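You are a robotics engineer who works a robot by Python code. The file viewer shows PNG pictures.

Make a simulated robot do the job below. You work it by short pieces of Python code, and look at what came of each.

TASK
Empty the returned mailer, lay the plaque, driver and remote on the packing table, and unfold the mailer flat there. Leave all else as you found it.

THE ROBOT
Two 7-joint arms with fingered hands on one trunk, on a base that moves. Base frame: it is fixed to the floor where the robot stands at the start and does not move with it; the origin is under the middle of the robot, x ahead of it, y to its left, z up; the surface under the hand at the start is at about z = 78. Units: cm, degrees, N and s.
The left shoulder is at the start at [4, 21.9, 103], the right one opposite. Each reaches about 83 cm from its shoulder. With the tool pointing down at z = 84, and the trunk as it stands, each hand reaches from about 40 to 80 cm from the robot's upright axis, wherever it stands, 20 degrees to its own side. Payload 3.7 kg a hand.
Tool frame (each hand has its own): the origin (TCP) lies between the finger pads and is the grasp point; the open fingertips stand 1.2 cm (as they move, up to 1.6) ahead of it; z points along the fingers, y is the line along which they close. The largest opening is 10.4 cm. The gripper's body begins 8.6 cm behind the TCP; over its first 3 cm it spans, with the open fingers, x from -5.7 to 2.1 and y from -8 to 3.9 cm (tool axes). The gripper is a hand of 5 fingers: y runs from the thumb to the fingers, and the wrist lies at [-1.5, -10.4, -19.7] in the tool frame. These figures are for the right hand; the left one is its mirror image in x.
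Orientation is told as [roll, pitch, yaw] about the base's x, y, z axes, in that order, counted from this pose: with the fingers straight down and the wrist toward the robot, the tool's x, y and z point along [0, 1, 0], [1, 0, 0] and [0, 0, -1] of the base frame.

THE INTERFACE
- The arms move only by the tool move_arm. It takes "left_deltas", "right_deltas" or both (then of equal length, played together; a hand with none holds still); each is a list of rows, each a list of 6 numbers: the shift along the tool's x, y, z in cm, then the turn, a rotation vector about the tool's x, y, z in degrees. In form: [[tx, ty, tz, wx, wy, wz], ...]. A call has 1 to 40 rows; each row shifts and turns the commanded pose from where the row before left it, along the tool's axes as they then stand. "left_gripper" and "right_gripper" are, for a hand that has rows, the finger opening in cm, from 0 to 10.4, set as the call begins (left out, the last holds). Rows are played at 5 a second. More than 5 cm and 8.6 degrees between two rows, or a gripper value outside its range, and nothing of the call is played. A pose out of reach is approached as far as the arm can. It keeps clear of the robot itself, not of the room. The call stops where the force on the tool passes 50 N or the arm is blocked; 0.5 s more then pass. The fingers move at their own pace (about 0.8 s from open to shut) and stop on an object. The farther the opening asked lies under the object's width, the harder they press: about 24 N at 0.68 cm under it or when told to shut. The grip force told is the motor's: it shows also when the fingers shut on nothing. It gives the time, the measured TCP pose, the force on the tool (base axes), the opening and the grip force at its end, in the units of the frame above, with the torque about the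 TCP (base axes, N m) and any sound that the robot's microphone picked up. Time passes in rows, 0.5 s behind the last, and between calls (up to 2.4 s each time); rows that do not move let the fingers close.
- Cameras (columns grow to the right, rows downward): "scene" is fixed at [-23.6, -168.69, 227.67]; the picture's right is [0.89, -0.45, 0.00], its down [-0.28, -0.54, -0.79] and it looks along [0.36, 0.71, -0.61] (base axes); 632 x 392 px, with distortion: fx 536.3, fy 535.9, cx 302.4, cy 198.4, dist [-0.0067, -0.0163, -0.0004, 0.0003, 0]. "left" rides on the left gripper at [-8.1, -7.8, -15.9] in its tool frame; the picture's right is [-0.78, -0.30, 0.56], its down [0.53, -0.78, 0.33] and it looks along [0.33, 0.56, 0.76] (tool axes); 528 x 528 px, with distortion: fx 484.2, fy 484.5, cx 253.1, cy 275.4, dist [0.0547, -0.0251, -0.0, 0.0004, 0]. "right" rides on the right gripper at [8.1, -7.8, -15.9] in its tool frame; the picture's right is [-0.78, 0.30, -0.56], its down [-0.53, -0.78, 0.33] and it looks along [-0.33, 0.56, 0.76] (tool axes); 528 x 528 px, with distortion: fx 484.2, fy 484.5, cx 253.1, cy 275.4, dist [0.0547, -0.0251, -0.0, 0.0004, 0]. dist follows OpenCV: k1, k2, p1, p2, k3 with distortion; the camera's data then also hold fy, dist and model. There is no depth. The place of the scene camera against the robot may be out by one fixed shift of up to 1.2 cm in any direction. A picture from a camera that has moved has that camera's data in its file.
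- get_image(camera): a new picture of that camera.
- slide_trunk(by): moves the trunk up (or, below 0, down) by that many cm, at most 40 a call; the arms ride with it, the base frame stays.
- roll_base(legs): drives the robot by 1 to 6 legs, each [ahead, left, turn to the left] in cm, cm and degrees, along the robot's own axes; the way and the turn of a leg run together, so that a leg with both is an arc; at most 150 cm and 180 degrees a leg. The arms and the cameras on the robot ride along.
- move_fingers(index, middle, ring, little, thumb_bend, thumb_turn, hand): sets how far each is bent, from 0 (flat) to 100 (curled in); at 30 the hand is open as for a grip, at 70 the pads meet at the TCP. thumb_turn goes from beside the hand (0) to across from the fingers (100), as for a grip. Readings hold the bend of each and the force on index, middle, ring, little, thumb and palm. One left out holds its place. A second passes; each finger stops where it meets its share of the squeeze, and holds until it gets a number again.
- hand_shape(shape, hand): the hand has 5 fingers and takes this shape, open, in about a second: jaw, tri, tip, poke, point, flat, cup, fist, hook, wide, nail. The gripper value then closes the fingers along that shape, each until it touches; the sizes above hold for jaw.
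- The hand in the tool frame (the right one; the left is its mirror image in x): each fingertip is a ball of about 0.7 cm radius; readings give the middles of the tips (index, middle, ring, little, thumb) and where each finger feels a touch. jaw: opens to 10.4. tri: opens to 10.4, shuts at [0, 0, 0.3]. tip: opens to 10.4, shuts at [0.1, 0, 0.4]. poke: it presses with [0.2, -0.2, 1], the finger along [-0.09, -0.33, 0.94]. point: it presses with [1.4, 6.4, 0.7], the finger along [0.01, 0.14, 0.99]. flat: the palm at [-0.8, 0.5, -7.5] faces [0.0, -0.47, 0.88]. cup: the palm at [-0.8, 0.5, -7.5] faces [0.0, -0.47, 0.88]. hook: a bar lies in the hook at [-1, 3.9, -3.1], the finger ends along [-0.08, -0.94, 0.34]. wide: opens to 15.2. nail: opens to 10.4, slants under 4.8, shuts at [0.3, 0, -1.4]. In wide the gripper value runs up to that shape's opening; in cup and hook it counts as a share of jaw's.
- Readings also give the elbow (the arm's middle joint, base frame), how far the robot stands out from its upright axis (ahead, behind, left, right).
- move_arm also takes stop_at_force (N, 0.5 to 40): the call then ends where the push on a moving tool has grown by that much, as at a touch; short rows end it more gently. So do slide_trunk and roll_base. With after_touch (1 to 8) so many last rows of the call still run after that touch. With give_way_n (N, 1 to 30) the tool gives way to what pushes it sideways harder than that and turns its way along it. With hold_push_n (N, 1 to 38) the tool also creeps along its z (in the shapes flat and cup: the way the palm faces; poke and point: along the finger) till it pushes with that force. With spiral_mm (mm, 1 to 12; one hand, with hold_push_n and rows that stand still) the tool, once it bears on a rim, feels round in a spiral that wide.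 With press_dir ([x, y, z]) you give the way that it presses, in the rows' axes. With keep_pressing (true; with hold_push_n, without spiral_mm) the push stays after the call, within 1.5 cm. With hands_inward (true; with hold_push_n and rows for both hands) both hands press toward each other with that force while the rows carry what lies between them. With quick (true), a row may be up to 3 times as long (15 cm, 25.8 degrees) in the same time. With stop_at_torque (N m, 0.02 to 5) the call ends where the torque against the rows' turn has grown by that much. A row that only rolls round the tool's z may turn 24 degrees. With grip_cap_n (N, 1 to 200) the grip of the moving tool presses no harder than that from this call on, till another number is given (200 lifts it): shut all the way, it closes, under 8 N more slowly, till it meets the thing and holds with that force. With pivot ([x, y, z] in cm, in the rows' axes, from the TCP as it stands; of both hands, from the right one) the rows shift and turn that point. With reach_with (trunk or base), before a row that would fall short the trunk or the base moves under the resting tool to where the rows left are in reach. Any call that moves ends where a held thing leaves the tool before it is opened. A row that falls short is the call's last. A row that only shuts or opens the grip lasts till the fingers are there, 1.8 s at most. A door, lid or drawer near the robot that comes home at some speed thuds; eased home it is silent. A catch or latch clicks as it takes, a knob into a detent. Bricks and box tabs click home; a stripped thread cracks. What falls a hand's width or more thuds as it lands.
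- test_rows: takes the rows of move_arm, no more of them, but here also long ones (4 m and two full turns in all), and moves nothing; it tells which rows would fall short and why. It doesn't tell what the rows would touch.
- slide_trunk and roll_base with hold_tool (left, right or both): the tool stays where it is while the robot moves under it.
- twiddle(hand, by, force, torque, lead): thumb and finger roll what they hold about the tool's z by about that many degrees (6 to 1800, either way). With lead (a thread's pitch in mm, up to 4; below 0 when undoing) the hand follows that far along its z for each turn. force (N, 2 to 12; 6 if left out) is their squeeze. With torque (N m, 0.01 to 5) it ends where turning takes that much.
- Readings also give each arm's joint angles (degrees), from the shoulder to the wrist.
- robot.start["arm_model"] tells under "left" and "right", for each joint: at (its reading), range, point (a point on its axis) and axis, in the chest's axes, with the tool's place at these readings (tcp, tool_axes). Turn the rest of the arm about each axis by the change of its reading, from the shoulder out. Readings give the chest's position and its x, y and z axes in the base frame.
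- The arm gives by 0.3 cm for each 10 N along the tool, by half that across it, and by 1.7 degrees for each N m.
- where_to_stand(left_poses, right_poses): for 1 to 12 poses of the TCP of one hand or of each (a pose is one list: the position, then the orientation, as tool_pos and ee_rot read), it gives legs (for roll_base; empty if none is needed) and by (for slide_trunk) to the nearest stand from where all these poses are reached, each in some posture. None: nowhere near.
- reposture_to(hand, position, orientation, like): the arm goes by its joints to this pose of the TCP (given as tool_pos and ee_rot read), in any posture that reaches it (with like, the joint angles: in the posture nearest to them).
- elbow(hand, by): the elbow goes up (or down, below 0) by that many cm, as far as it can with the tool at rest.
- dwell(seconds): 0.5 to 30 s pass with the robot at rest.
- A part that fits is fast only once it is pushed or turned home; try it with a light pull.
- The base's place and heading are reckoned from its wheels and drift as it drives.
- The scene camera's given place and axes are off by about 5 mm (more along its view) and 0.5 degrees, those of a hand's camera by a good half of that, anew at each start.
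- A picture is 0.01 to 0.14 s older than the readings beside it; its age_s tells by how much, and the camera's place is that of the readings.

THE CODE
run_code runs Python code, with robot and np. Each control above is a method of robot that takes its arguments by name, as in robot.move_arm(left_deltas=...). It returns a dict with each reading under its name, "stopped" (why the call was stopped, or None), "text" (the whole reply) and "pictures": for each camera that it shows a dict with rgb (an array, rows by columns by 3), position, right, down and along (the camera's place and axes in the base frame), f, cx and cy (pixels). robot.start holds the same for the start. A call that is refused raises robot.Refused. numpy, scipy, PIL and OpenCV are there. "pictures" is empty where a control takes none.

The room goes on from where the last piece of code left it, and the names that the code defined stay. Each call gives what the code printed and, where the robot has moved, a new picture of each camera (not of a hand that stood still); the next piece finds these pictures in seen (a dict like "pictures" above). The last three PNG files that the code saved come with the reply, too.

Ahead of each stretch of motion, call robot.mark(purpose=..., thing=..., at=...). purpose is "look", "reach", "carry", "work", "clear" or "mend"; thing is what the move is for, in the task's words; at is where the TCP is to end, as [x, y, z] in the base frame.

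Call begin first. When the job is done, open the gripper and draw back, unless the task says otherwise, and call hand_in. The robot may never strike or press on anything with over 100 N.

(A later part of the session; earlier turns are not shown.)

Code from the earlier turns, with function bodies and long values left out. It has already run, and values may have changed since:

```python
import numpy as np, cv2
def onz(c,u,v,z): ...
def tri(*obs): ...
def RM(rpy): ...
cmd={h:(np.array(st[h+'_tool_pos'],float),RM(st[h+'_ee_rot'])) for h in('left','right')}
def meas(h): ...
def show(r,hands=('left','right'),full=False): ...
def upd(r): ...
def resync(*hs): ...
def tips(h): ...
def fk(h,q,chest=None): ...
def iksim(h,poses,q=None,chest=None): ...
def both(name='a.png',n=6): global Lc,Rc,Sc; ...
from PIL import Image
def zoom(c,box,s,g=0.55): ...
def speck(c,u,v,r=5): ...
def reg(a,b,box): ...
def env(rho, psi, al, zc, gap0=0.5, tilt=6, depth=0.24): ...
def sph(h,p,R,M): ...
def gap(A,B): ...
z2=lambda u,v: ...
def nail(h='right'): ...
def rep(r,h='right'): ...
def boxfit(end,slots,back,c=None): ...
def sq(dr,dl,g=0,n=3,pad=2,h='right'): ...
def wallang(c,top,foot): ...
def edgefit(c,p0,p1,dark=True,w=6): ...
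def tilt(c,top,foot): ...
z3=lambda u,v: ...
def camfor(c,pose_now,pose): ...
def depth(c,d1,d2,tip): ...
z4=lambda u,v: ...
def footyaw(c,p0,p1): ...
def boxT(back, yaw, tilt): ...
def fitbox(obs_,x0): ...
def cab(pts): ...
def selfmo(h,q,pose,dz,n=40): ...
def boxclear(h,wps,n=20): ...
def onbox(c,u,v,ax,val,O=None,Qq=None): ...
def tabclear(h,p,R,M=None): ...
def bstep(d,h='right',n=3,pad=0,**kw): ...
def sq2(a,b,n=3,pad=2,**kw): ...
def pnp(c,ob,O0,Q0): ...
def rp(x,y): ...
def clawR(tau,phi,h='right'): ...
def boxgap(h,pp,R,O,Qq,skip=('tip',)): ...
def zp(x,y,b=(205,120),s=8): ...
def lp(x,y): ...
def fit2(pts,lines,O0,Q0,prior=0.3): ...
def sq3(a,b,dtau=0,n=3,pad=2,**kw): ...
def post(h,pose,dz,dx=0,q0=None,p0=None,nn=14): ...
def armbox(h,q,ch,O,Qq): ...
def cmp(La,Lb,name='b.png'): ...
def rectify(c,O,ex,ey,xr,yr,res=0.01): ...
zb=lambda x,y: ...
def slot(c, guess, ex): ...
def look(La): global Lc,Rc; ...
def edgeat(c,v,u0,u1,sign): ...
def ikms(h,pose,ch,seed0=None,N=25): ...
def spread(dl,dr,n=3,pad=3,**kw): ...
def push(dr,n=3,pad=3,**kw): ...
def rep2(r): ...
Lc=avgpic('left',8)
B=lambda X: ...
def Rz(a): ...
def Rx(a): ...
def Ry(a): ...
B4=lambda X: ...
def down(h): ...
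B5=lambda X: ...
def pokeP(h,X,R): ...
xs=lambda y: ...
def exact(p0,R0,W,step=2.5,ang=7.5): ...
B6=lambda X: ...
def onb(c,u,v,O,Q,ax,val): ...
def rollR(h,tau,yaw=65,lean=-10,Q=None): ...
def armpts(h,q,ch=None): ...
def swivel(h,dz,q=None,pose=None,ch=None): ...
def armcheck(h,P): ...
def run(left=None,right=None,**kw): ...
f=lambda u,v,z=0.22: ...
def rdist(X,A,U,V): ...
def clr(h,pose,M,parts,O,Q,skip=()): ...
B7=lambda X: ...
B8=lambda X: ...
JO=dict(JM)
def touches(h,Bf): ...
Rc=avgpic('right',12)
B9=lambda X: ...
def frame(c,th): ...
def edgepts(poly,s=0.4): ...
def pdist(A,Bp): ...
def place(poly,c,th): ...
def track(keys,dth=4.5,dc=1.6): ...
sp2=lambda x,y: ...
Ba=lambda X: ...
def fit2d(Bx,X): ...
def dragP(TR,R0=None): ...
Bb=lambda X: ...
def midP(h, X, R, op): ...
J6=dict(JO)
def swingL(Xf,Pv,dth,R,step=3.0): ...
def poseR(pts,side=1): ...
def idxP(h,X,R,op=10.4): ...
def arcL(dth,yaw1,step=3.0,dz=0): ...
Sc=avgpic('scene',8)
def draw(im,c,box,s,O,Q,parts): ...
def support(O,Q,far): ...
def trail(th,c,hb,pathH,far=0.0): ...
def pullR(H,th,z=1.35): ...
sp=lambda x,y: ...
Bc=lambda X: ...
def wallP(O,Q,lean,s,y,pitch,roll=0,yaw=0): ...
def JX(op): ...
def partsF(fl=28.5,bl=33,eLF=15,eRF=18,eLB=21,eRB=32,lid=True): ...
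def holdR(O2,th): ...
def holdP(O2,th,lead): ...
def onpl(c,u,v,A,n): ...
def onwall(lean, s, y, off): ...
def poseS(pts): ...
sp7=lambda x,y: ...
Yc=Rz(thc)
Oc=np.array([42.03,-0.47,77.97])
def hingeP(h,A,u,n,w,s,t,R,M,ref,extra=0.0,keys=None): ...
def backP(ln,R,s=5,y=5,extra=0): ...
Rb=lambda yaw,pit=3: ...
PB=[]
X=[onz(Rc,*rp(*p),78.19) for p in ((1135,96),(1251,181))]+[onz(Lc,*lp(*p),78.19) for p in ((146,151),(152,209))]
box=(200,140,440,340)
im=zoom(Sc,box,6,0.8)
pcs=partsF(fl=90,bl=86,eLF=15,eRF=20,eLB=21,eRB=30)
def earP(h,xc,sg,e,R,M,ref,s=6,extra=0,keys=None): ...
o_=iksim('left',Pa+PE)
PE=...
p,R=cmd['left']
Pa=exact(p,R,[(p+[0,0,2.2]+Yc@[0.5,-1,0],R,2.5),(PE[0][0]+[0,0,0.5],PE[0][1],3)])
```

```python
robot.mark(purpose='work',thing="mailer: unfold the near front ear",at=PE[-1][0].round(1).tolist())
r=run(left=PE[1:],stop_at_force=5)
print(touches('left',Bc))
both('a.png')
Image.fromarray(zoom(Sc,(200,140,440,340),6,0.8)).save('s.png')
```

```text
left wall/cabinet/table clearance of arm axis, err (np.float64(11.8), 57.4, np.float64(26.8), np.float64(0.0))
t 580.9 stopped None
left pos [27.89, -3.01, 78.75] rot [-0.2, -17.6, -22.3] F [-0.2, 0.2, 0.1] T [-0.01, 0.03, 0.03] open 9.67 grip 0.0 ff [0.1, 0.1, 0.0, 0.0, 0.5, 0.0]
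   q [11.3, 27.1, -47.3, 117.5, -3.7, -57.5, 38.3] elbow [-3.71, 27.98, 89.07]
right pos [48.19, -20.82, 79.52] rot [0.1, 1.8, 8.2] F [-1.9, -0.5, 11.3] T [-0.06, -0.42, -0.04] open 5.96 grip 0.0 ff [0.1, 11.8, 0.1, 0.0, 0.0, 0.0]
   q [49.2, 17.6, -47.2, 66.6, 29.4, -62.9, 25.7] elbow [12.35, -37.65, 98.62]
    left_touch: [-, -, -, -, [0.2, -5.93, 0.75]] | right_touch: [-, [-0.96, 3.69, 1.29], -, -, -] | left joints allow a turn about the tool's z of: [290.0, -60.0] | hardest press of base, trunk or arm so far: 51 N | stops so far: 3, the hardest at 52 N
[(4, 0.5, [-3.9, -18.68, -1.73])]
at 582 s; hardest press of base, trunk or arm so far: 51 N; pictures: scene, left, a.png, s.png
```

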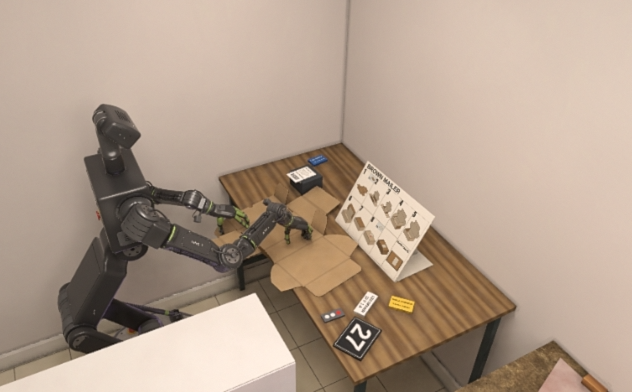

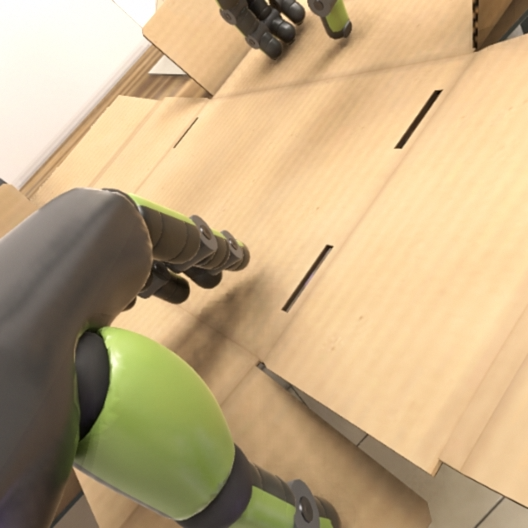

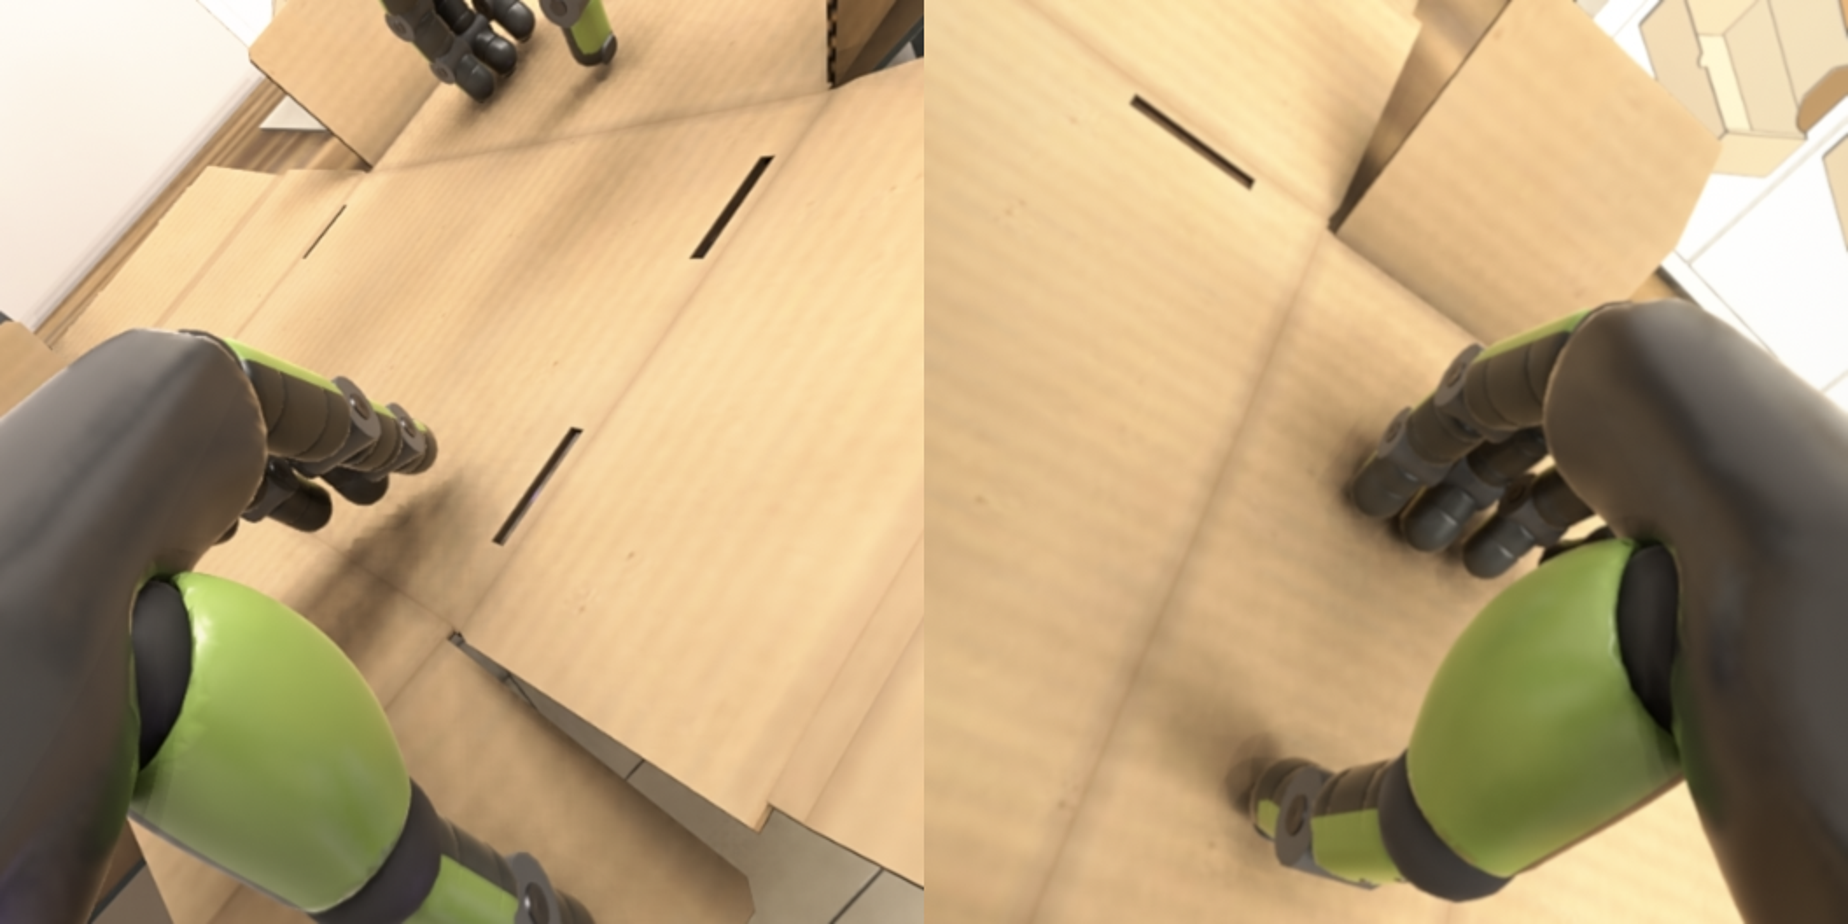

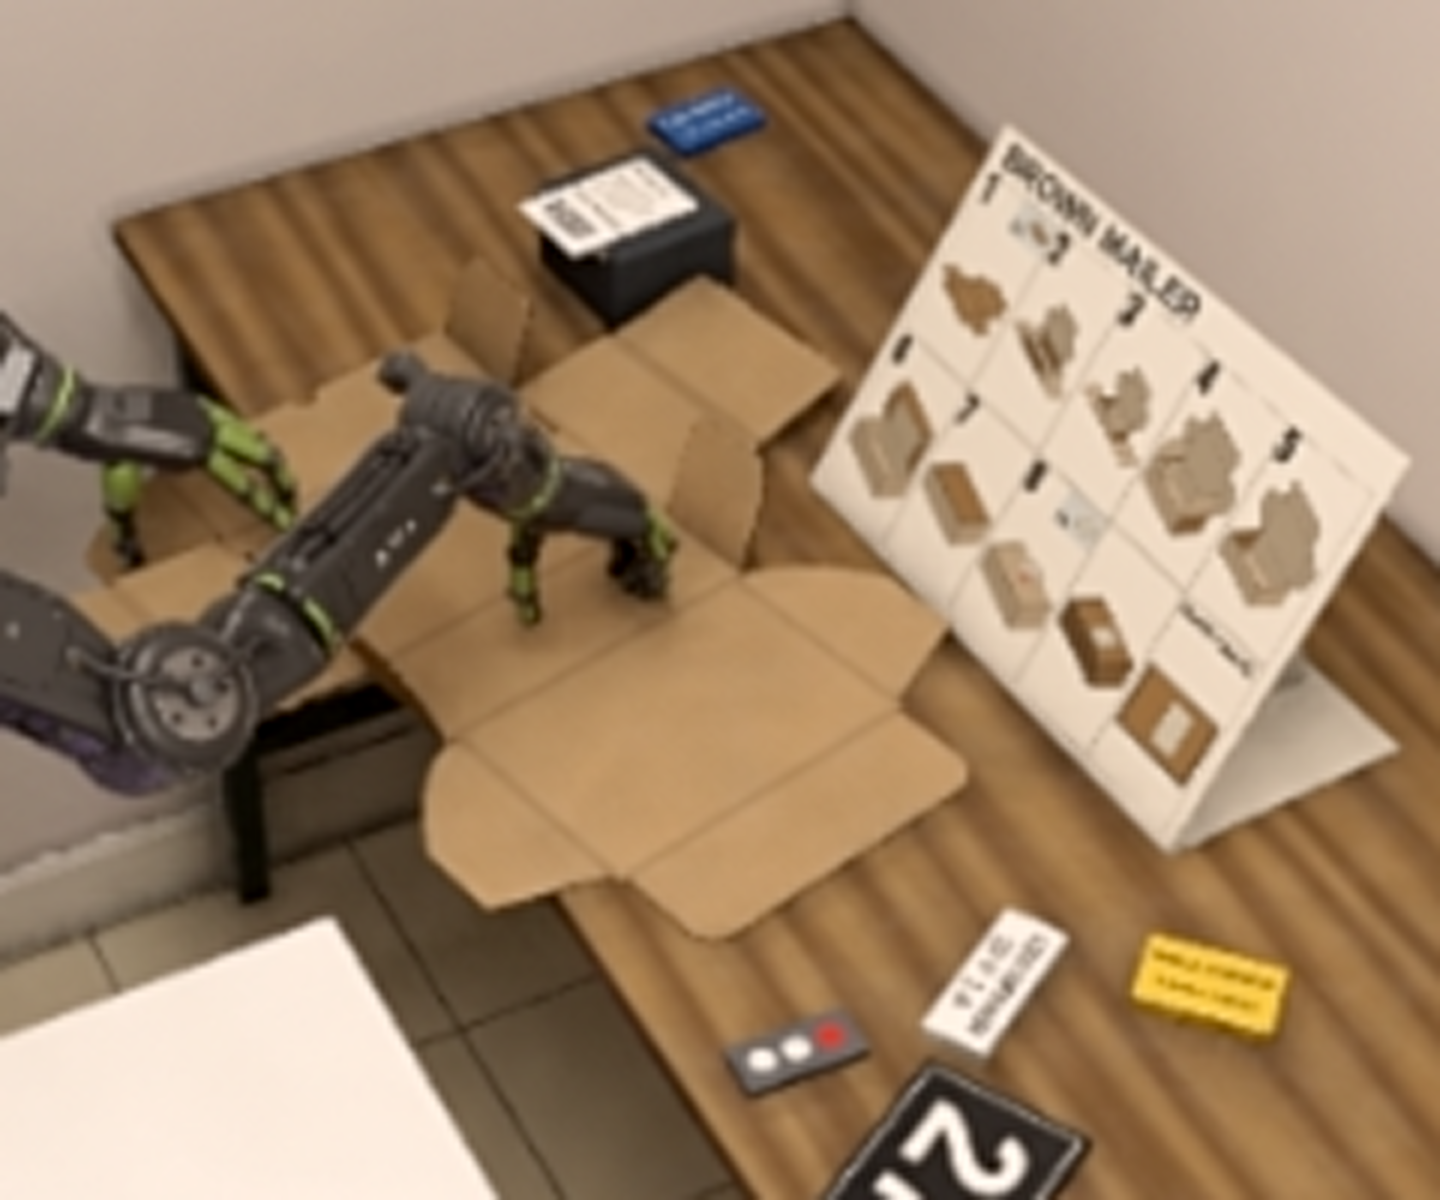

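```python
print([onb(Lc,*lp(*p),Oc,Yc,2,0.22) for p in ((497,543),(577,430),(696,258),(768,157),(462,640),(830,90))])
print('outer wall front corner',onb(Lc,*lp(762,830),Oc,Yc,0,0.0),onb(Lc,*lp(762,830),Oc,Yc,0,0.1),'inner',onb(Lc,*lp(773,803),Oc,Yc,0,0.5),onb(Lc,*lp(808,823),Oc,Yc,0,0.5),onb(Lc,*lp(922,887),Oc,Yc,0,0.5))
sp6=lambda x,y:(200+(x+0.5)/6-0.5,140+(y+0.5)/6-0.5)
X,e=tri((Lc,*lp(762,830)),(Sc,*sp6(119,578)));print(Bc(X),e)
print('back edge',onb(Lc,*lp(922,60),Oc,Yc,0,17.6))
print('far',[Bc(tri((Lc,*lp(*a)),(Sc,*sp6(*b)))[0]) for a,b in (((208,167),(838,372)),((287,171),(762,448)))],[onb(Lc,*lp(*p),Oc,Yc,0,x) for p,x in (((208,167),17.1),((287,171),17.6))])
print('ear end',onb(Lc,*lp(748,878),Oc,Yc,0,-0.4))
```

```text
[array([  1.73, -13.11,   0.22]), array([  5.26, -13.18,   0.22]), array([ 10.93, -13.18,   0.22]), array([ 14.44, -13.25,   0.22]), array([ -0.72, -14.05,   0.22]), array([ 16.72, -13.77,   0.22])]
outer wall front corner [  0.   -16.24 -11.23] [  0.1  -15.26 -13.13] inner [  0.5  -18.06  -7.52] [  0.5  -19.17  -7.15] [  0.5  -22.13  -5.98]
[ -0.63 -21.9    1.28] [0.71, 0.71]
back edge [ 17.6  -15.67  -0.05]
far [array([15.99, 30.93,  3.18]), array([16.97, 22.58,  1.05])] [array([17.1 , 33.81,  2.32]), array([17.6 , 23.8 ,  0.49])]
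ear end [  -0.4  -584.69 1117.05]
at 582 s; hardest press of base, trunk or arm so far: 51 N; pictures: none, as the robot has not moved
```

```python
PE=[earP('left',-4.3,1,e,RM([0,pit,9]),JO,'m',s=5.6,extra=ex,keys='imr')[0] for e,pit,ex in ((15,-4,2.0),(17,-4,0),(31,-3,0),(45,-2,0),(59,-1,0),(72,-1,0),(84,-1,0))]
p,R=cmd['left'];Pa=exact(p,R,[(p+[0.8,0,3.2],R,1.7),(p+[6,1.8,5.2],RM([0,-12,-14]),3),(PE[0][0],PE[0][1],3.5)])
pcs=partsF(fl=81,bl=90,eLF=15,eRF=80,eLB=21,eRB=30)
print(len(Pa),armcheck('left',Pa+PE),iksim('left',Pa+PE)[-1],min(gap(sph('left',*p,JO),sph('right',*meas('right'),J6))[0] for p in Pa+PE))
print([clr('left',p,JO,pcs,Oc,Yc) for p in Pa[2:]]);print([Bc(sph('left',*PE[-1],JO)[k][0]) for k in 'imrlt'],sph('left',*PE[-1],JO)['lP'])
robot.mark(purpose='reach',thing="mailer's far front ear",at=PE[0][0].round(1).tolist())
r=run(left=Pa)
both('a.png')
Image.fromarray(zoom(Sc,(200,140,440,340),6,0.8)).save('s.png')
```

```text
8 (np.float64(11.9), 58.0, np.float64(21.3), np.float64(0.001)) (array([ 51.97,   4.94, -35.02,  48.94,   8.26, -61.68,  36.47]), array([15.11, 15.93, 99.27]), np.float64(3.7907424829155686e-06)) (4.0, 'cam', 'cam')
[(1.0, 't', 'earRF'), (2.7, 't', 'earRF'), (3.1, 't', 'front'), (3.4, 't', 'front'), (3.7, 't', 'front'), (1.7, 'r', 'earLF')]
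[array([-2.6 , 18.37,  1.64]), array([-4.3 , 18.48,  1.54]), array([-5.99, 18.69,  1.94]), array([-7.51, 18.45,  3.84]), array([-3.97,  6.54,  1.53])] (array([56.99, 10.99, 85.38]), 0.9)
left wall/cabinet/table clearance of arm axis, err (np.float64(11.9), 58.0, np.float64(24.0), np.float64(0.001))
t 584.2 stopped None
left pos [46.54, 4.09, 84.18] rot [0.1, -3.5, 8.7] F [-0.7, 0.3, 0.6] T [-0.04, 0.01, -0.01] open 9.88 grip 0.1 ff [0.0, 0.1, 0.0, 0.0, 0.1, 0.1]
   q [41.5, 10.7, -35.6, 81.1, 4.6, -79.5, 41.8] elbow [11.32, 19.06, 95.09]
right pos [48.28, -20.81, 79.55] rot [0.1, 1.8, 8.2] F [-1.4, -0.3, 12.1] T [-0.05, -0.45, -0.04] open 5.9 grip 0.1 ff [0.1, 12.1, 0.0, 0.0, 0.0, 0.0]
   q [49.1, 17.7, -47.2, 67.0, 29.3, -63.0, 25.9] elbow [12.82, -37.71, 98.44]
    right_touch: [-, [-0.91, 3.6, 1.19], -, -, -] | left joints allow a turn about the tool's z of: [100.0, -80.0] | hardest press of base, trunk or arm so far: 51 N | stops so far: 3, the hardest at 52 N
at 584 s; hardest press of base, trunk or arm so far: 51 N; pictures: scene, left, a.png, s.png
```

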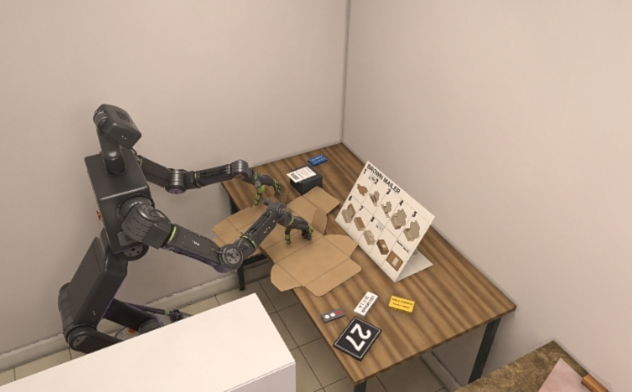

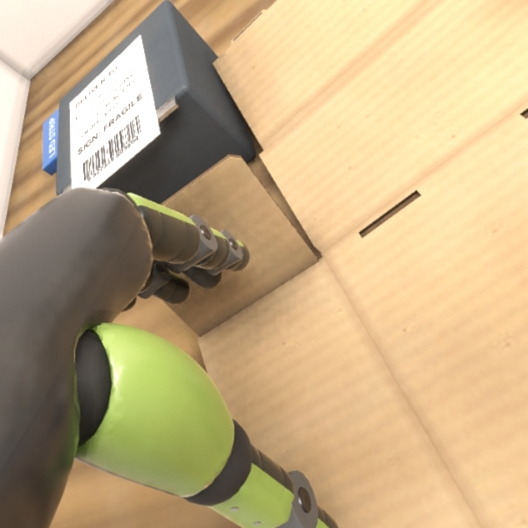

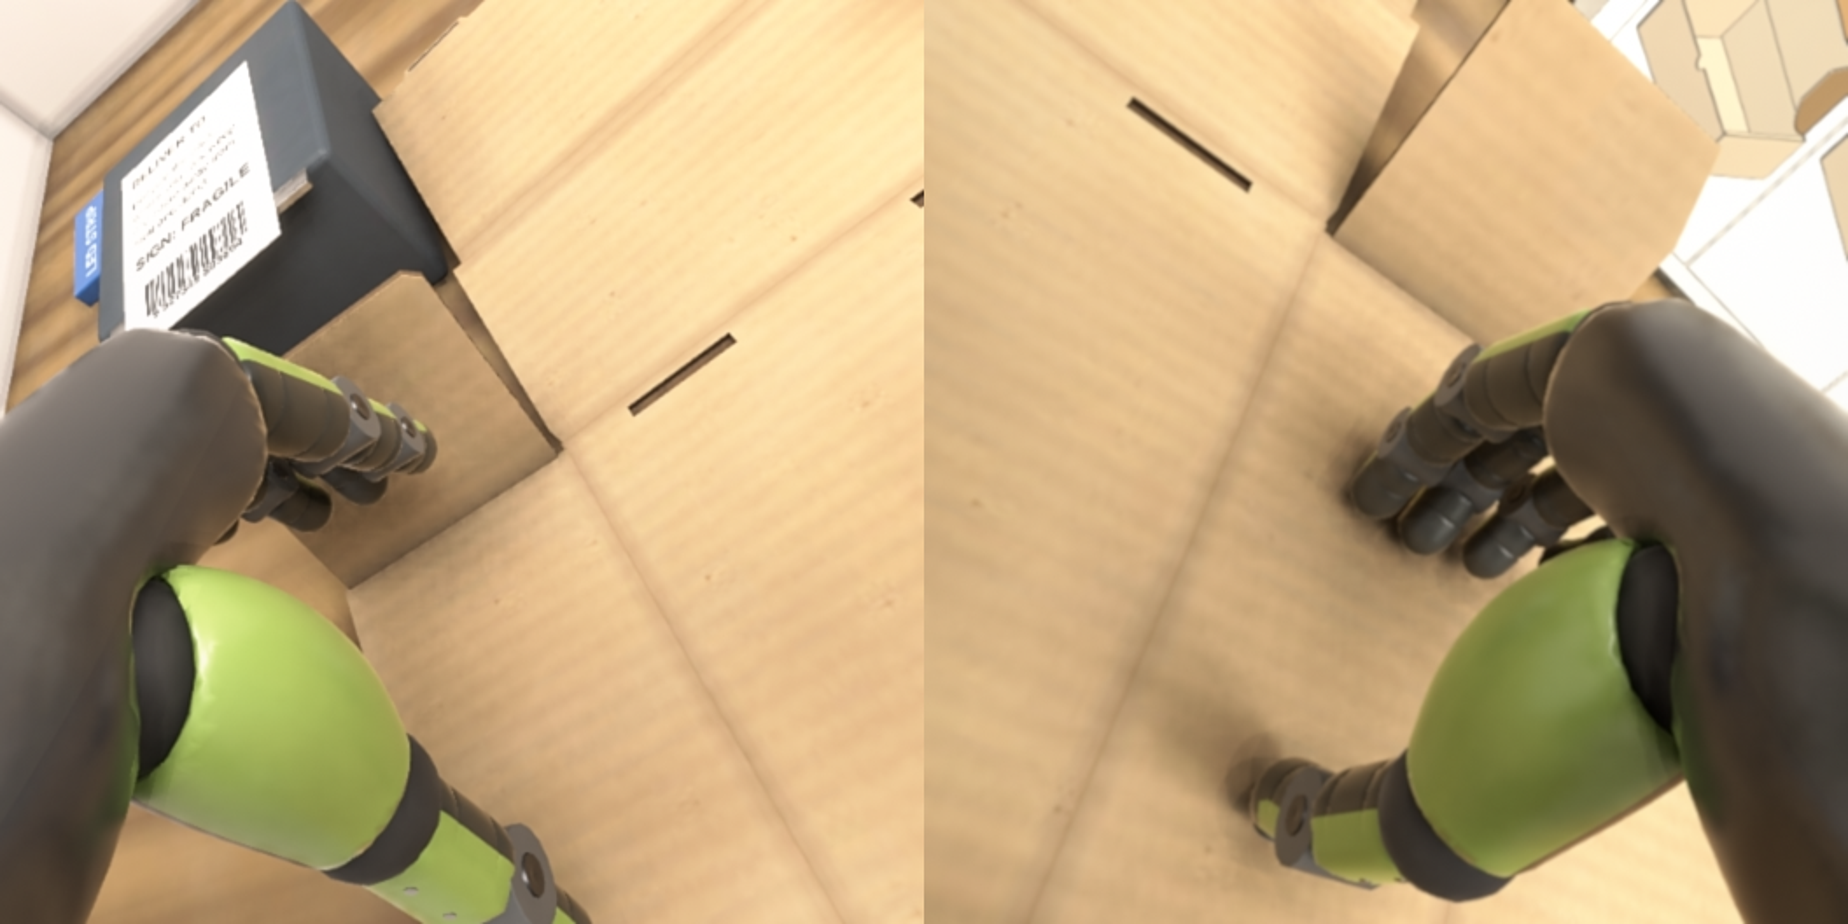

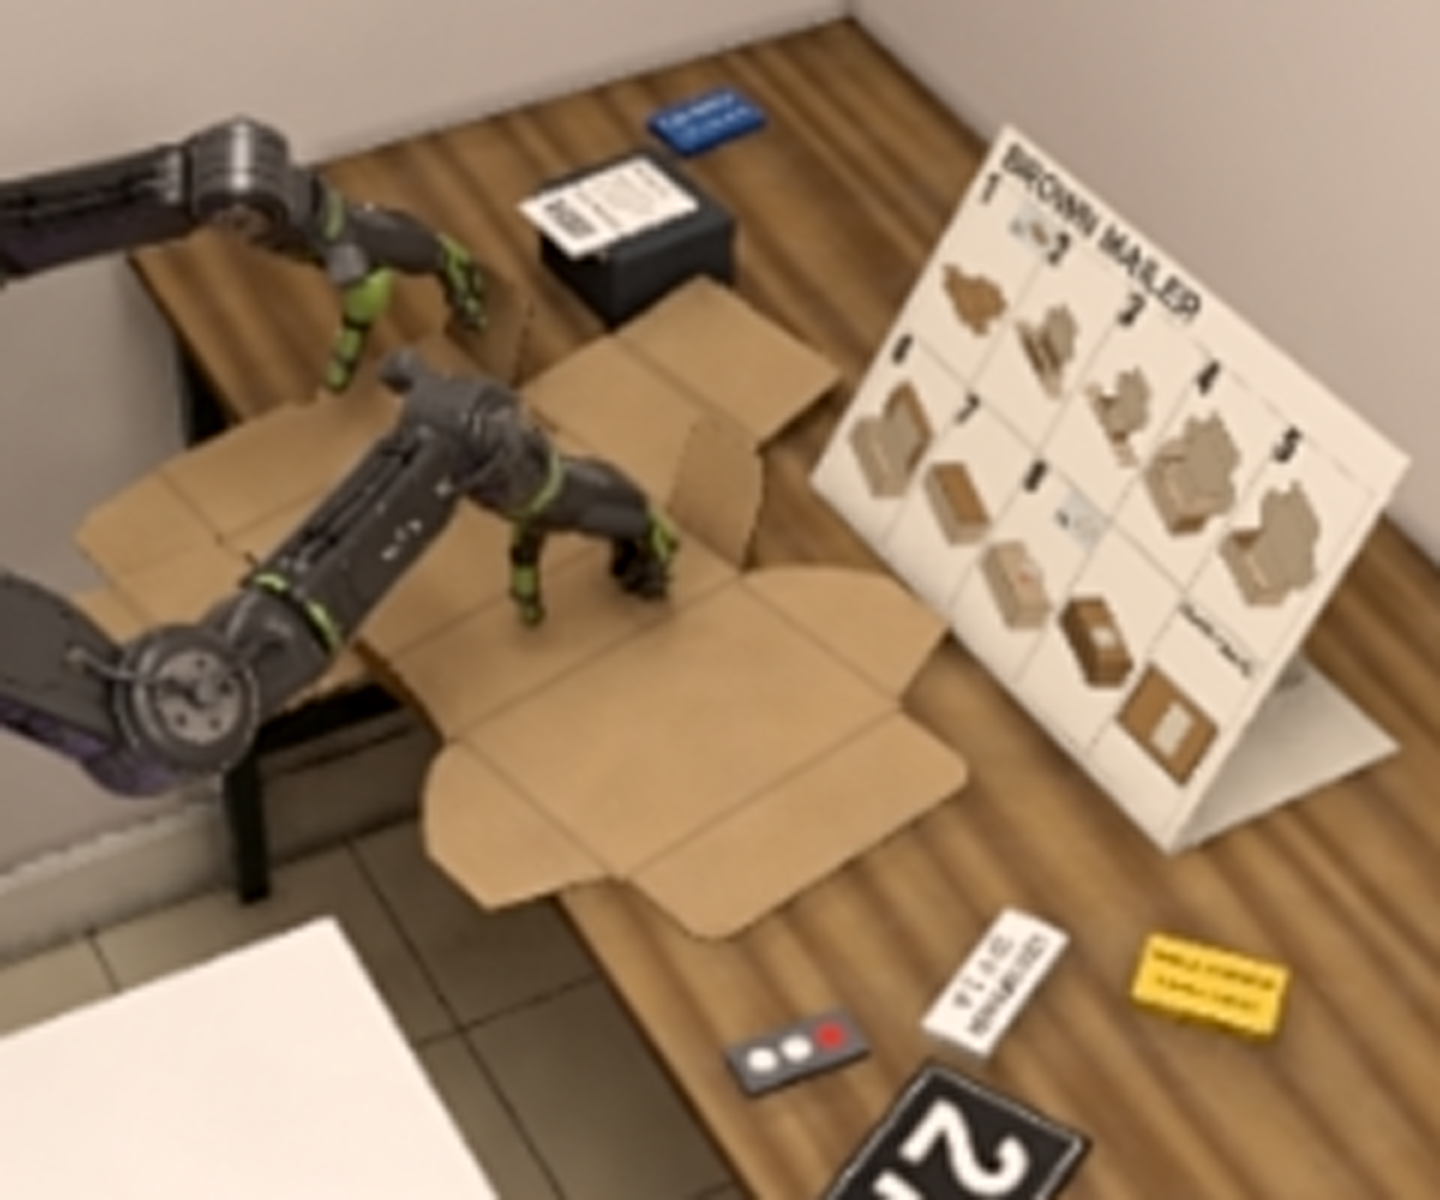

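```python
robot.mark(purpose='work',thing="mailer: unfold the far front ear",at=(PE[-1][0]+[0,0,-0.4]).round(1).tolist())
r=run(left=PE[1:],stop_at_force=6)
print(touches('left',Bc))
if r and not r['stopped']:
    p,R=cmd['left'];pl_free=(p.copy(),R.copy())
    r=run(left=[(p+[0,0,-0.25],R),(p+[0,0,-0.5],R)],pad=3,hold_push_n=16,keep_pressing=True,press_dir=down('left'))
    print(touches('left',Bc))
both('a.png')
```

```text
left wall/cabinet/table clearance of arm axis, err (np.float64(20.8), 61.8, np.float64(21.3), np.float64(0.0))
t 588.1 stopped None
left pos [53.52, 5.61, 79.77] rot [0.2, -1.0, 8.8] F [-0.2, -0.4, 2.0] T [0.02, -0.05, 0.02] open 9.88 grip 0.1 ff [0.0, 0.8, 0.1, 0.1, 0.0, 0.0]
   q [51.5, 4.7, -34.4, 50.0, 7.4, -62.4, 36.1] elbow [14.84, 15.77, 98.92]
right pos [48.23, -20.82, 79.53] rot [0.1, 1.7, 8.4] F [-1.9, -1.2, 12.2] T [-0.07, -0.46, -0.04] open 5.91 grip 0.1 ff [0.0, 12.3, 0.1, 0.0, 0.1, 0.0]
   q [49.1, 17.7, -47.2, 67.0, 29.3, -63.0, 25.8] elbow [12.82, -37.71, 98.44]
    left_touch: [-, [1.64, 6.33, 1.24], -, -, -] | right_touch: [-, [-0.9, 3.69, 1.24], -, -, -] | left joints allow a turn about the tool's z of: [50.0, -40.0] | hardest press of base, trunk or arm so far: 51 N | stops so far: 3, the hardest at 52 N
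[(1, 0.8, [-4.61, 18.99, 0.68])]
left wall/cabinet/table clearance of arm axis, err (np.float64(23.6), 64.5, np.float64(20.8), np.float64(0.0))
t 589.6 stopped None
left pos [53.69, 5.59, 79.17] rot [0.4, -2.1, 8.9] F [-3.2, 2.3, 16.1] T [0.2, -0.28, 0.09] open 9.66 grip 0.0 ff [0.1, 11.0, 0.0, 0.1, 5.5, 0.1]
   q [51.3, 4.3, -34.6, 48.3, 6.2, -59.9, 36.9] elbow [14.92, 15.83, 98.75]
right pos [48.03, -20.78, 79.49] rot [0.1, 1.7, 8.1] F [-0.9, 0.3, 11.5] T [-0.03, -0.42, -0.02] open 6.01 grip 0.0 ff [0.0, 10.9, 0.1, 0.0, 0.0, 0.0]
   q [49.2, 17.5, -47.2, 66.4, 29.4, -62.7, 25.7] elbow [12.93, -37.38, 98.2]
    left_touch: [-, [0.89, 6.1, 1.14], -, -, [0.01, -6.2, 0.6]] | right_touch: [-, [-0.95, 3.79, 1.2], -, -, -] | left joints allow a turn about the tool's z of: [50.0, -30.0] | hardest press of base, trunk or arm so far: 51 N | stops so far: 3, the hardest at 52 N
[(1, 11.0, [-3.84, 18.89, 0.29]), (4, 5.5, [-3.77, 6.55, 0.37])]
at 590 s; hardest press of base, trunk or arm so far: 51 N; pictures: scene, left, a.png
```

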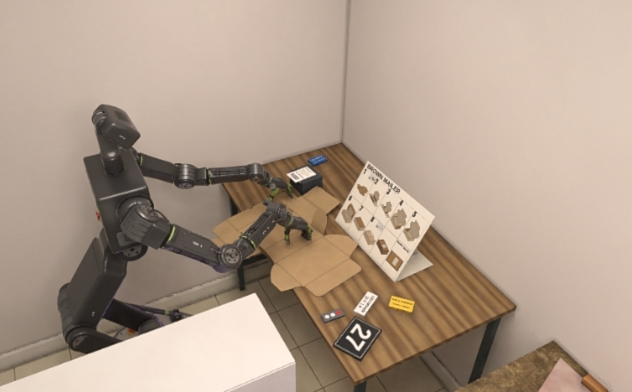

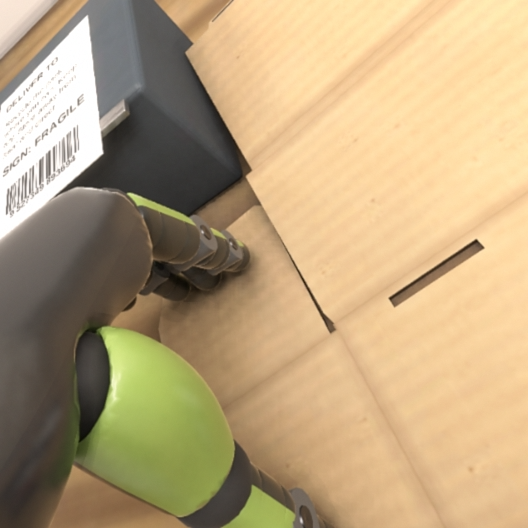

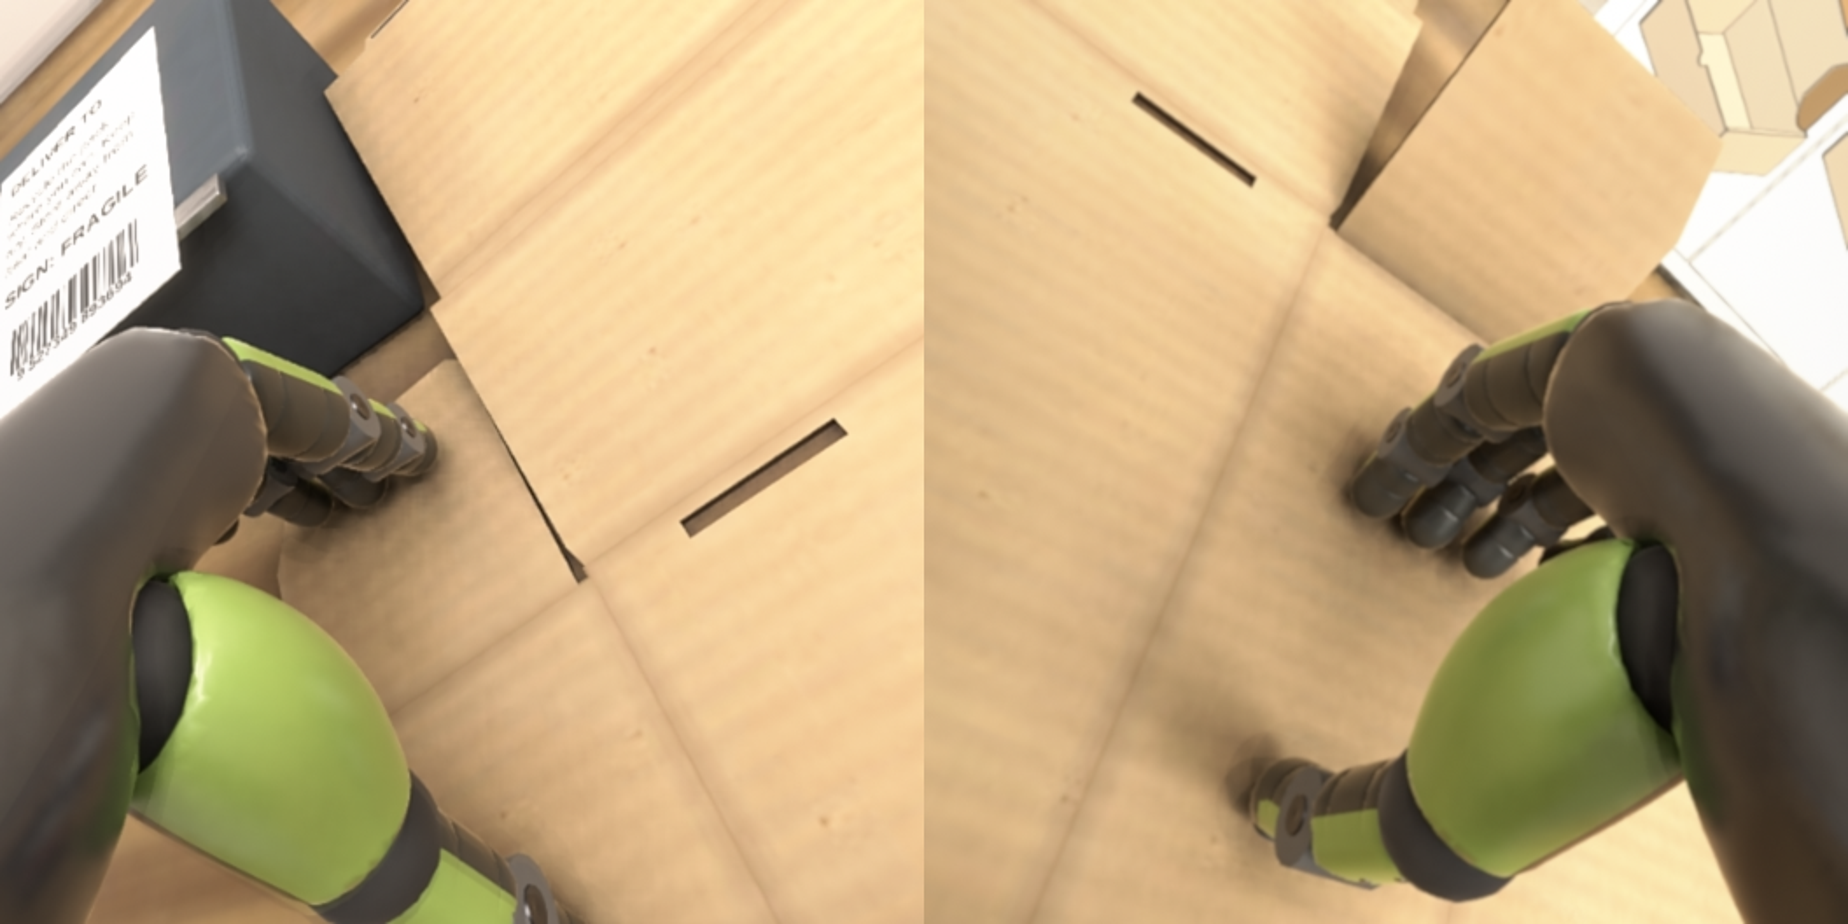

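```python
Rr_=lambda pit:RM([0,pit,12])
root0=earP('right',23.0,-1,25,Rr_(2),JO,'t',s=1.35,extra=0.8,keys=('t','tI'));print(root0[1],Bc(sph('right',*root0[0],JO)['t'][0]),Bc(sph('right',*root0[0],JO)['m'][0]))
PE=[earP('right',21.6,-1,e,Rr_(pit),JO,'t',extra=ex,keys=('t','tI'))[0] for e,pit,ex in ((25,0,0.6),(38,-2,0),(51,-4,0),(64,-7,0),(78,-10,0),(92,-12,0),(104,-14,0),(112,-15,0))]
p,R=meas('right');Pa=exact(p,R,[(p+[-1.5,-0.3,1.6],R,2),(root0[0][0]+[1.5,0.3,0.9],root0[0][1],3),(*root0[0],1.0)])
o_=iksim('right',Pa+PE);print(armcheck('right',Pa+PE),[x[1].round().tolist() for x in o_[::2]],o_[-1][0].round(),Bc(sph('right',*PE[-1],JO)['m'][0]))
```

```text
t [ 23.   -12.11   2.05] [24.25 -0.24  1.44]
(np.float64(63.3), 4.7, np.float64(22.0), np.float64(0.001)) [[12.0, -38.0, 98.0], [10.0, -41.0, 98.0], [8.0, -44.0, 97.0], [7.0, -45.0, 97.0], [4.0, -48.0, 96.0], [0.0, -49.0, 95.0], [-2.0, -49.0, 94.0]] [ 18.  40. -42. 110.   9. -52.  43.] [22.84 -7.33  1.54]
at 590 s; hardest press of base, trunk or arm so far: 51 N; pictures: none, as the robot has not moved
```

```python
def planRB(yaw,roll,q=None):
    Rr_=lambda pit:RM([roll,pit,yaw])
    root0=earP('right',23.0,-1,25,Rr_(0),JO,'t',s=1.35,extra=0.8,keys=('t','tI'))[0]
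    PE=[earP('right',21.6,-1,e,Rr_(pit),JO,'t',extra=ex,keys=('t','tI'))[0] for e,pit,ex in ((25,0,0.6),(38,-2,0),(51,-4,0),(64,-7,0),(78,-10,0),(92,-12,0),(104,-14,0),(112,-15,0))]
    p,R=meas('right');Pa=exact(p,R,[(p+[-1.5,-0.3,1.6],R,2),(root0[0]+[1.5,0.3,0.9],root0[1],3),(*root0,1.0)])
    o_=iksim('right',Pa+PE,q)
    return Pa,PE,round(min(cab(fk('right',x[0])[2]) for x in o_),1),o_[-1][1].round(),o_[-1][0].round(),[Bc(sph('right',*PE[-1],JO)[k][0])[2] for k in 'imrl']
for yaw,roll in ((12,0),(-5,0),(-15,0),(0,-10),(0,10)):
    print(yaw,roll,planRB(yaw,roll)[2:])
for dz in (-2,-3,-4):
    q=swivel('right',dz);print(dz,fk('right',q)[2][3].round(1),planRB(12,0,q)[2:5],planRB(0,0,q)[2:5])
```

```text
12 0 (4.7, array([ -2., -49.,  94.]), array([ 18.,  40., -42., 110.,   9., -52.,  43.]), [np.float64(1.64), np.float64(1.54), np.float64(1.95), np.float64(3.71)])
-5 0 (6.1, array([ -2., -47.,  93.]), array([ 19.,  37., -46., 111.,  -4., -66.,  61.]), [np.float64(1.64), np.float64(1.54), np.float64(1.95), np.float64(3.71)])
-15 0 (7.1, array([ -1., -46.,  93.]), array([ 21.,  35., -48., 110.,  -9., -75.,  69.]), [np.float64(1.64), np.float64(1.54), np.float64(1.95), np.float64(3.71)])
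0 -10 (6.9, array([  1., -47.,  94.]), array([ 25.,  36., -54., 110.,  -8., -73.,  58.]), [np.float64(1.54), np.float64(1.73), np.float64(2.42), np.float64(4.4)])
0 10 (4.8, array([ -4., -48.,  93.]), array([ 13.,  39., -36., 110.,   9., -50.,  52.]), [np.float64(1.74), np.float64(1.36), np.float64(1.48), np.float64(2.96)])
-2 [ 11.7 -35.   96.4] (8.7, array([ -5., -45.,  90.]), array([ 10.,  31., -29., 110.,  11., -54.,  28.])) (9.7, array([ -5., -44.,  90.]), array([ 10.,  29., -31., 111.,  -2., -61.,  42.]))
-3 [ 11.1 -33.4  95.5] (11.5, array([ -6., -42.,  89.]), array([  7.,  25., -22., 110.,  11., -55.,  19.])) (12.6, array([ -6., -41.,  88.]), array([  7.,  23., -24., 111.,  -2., -61.,  34.]))
-4 [ 10.5 -30.7  94.5] (16.5, array([ -8., -37.,  87.]), array([  3.,  15., -13., 110.,  11., -57.,   6.])) (17.6, array([ -8., -36.,  87.]), array([  3.,  13., -15., 111.,  -3., -61.,  21.]))
at 590 s; hardest press of base, trunk or arm so far: 51 N; pictures: none, as the robot has not moved
```

```python
Rr_=lambda pit:RM([0,pit,7])
root0=earP('right',23.0,-1,25,Rr_(0),JO,'t',s=1.35,extra=0.8,keys=('t','tI'))[0]
robot.mark(purpose='reach',thing="mailer's near back ear",at=root0[0].round(1).tolist())
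resync('right');p,R=cmd['right']
r=run(right=exact(p,R,[(p+[-0.8,-0.2,2.0],R,2.2)]));resync('right')
r=robot.elbow(hand='right',by=-3.5);upd(r);show(r,('right',));resync('right')
r=run(right=exact(*cmd['right'],[(root0[0]+[1.5,0.3,0.9],root0[1],2.8),(*root0,1.0)]),right_gripper=10.4)
print([Bc(t) for t in tips('right')],touches('right',Bc))
both('a.png')
Image.fromarray(zoom(Sc,(200,140,440,340),6,0.8)).save('s.png')
```

```text
right wall/cabinet/table clearance of arm axis, err (np.float64(63.4), 15.6, np.float64(23.1), np.float64(0.0))
t 590.5 stopped None
left pos [53.74, 5.54, 79.19] rot [0.4, -1.9, 8.8] F [-4.3, 2.9, 16.8] T [0.18, -0.36, 0.05] open 9.73 grip 0.2 ff [0.0, 11.2, 0.0, 0.0, 5.0, 0.0]
   q [51.3, 4.3, -34.5, 48.6, 6.5, -60.4, 36.6] elbow [14.92, 15.83, 98.75]
right pos [47.19, -21.21, 80.75] rot [0.3, 3.1, 8.2] F [0.0, 0.0, 0.1] T [0.0, 0.04, 0.02] open 5.93 grip 0.1 ff [0.0, 0.0, 0.0, 0.0, 0.1, 0.0]
   q [49.0, 19.1, -46.6, 70.4, 30.6, -66.7, 26.1] elbow [12.71, -38.43, 98.56]
    left_touch: [-, [0.91, 6.36, 1.04], -, -, [-0.05, -6.11, 0.72]] | right joints allow a turn about the tool's z of: [80.0, -60.0] | hardest press of base, trunk or arm so far: 51 N | stops so far: 3, the hardest at 52 N
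t 591.7 stopped None
right pos [47.19, -21.17, 80.71] rot [0.5, 3.1, 8.2] F [0.5, -1.0, -0.3] T [0.01, -0.01, 0.02] open 5.93 grip 0.1 ff [0.0, 0.0, 0.1, 0.0, 0.1, 0.0]
   q [41.6, 9.3, -26.5, 70.1, 17.5, -71.8, 13.4] elbow [10.76, -33.8, 95.28]
    left_touch: [-, [0.87, 6.29, 1.11], -, -, [-0.1, -6.1, 0.78]] | hardest press of base, trunk or arm so far: 51 N | stops so far: 3, the hardest at 52 N
right wall/cabinet/table clearance of arm axis, err (np.float64(64.7), 15.7, np.float64(22.0), np.float64(0.0))
t 593.3 stopped None
left pos [53.68, 5.33, 79.23] rot [0.1, -1.7, 8.4] F [-1.6, 1.7, 17.2] T [0.11, -0.18, -0.06] open 9.61 grip 0.0 ff [0.1, 10.1, 0.1, 0.0, 6.1, 0.0]
   q [51.6, 4.3, -34.3, 48.1, 7.0, -60.1, 36.1] elbow [15.14, 15.58, 99.09]
right pos [41.3, -24.92, 80.13] rot [-0.4, 0.0, 7.0] F [0.0, -0.2, -0.3] T [-0.02, 0.0, 0.01] open 9.48 grip 0.0 ff [0.0, 0.0, 0.0, 0.0, 0.1, 0.0]
   q [29.2, 18.6, -25.4, 90.9, 17.6, -74.3, 17.8] elbow [5.14, -38.58, 91.39]
    left_touch: [-, [0.91, 6.29, 1.05], -, -, [-0.14, -6.31, 0.62]] | right joints allow a turn about the tool's z of: [130.0, -110.0] | hardest press of base, trunk or arm so far: 51 N | stops so far: 3, the hardest at 52 N
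[array([23.69, -0.3 ,  1.9 ]), array([25.36, -0.34,  1.77]), array([26.96, -0.52,  2.12]), array([28.54, -0.84,  4.11]), array([ 23.13, -11.96,   2.03])] []
at 595 s; hardest press of base, trunk or arm so far: 51 N; pictures: scene, right, left, a.png, s.png
```

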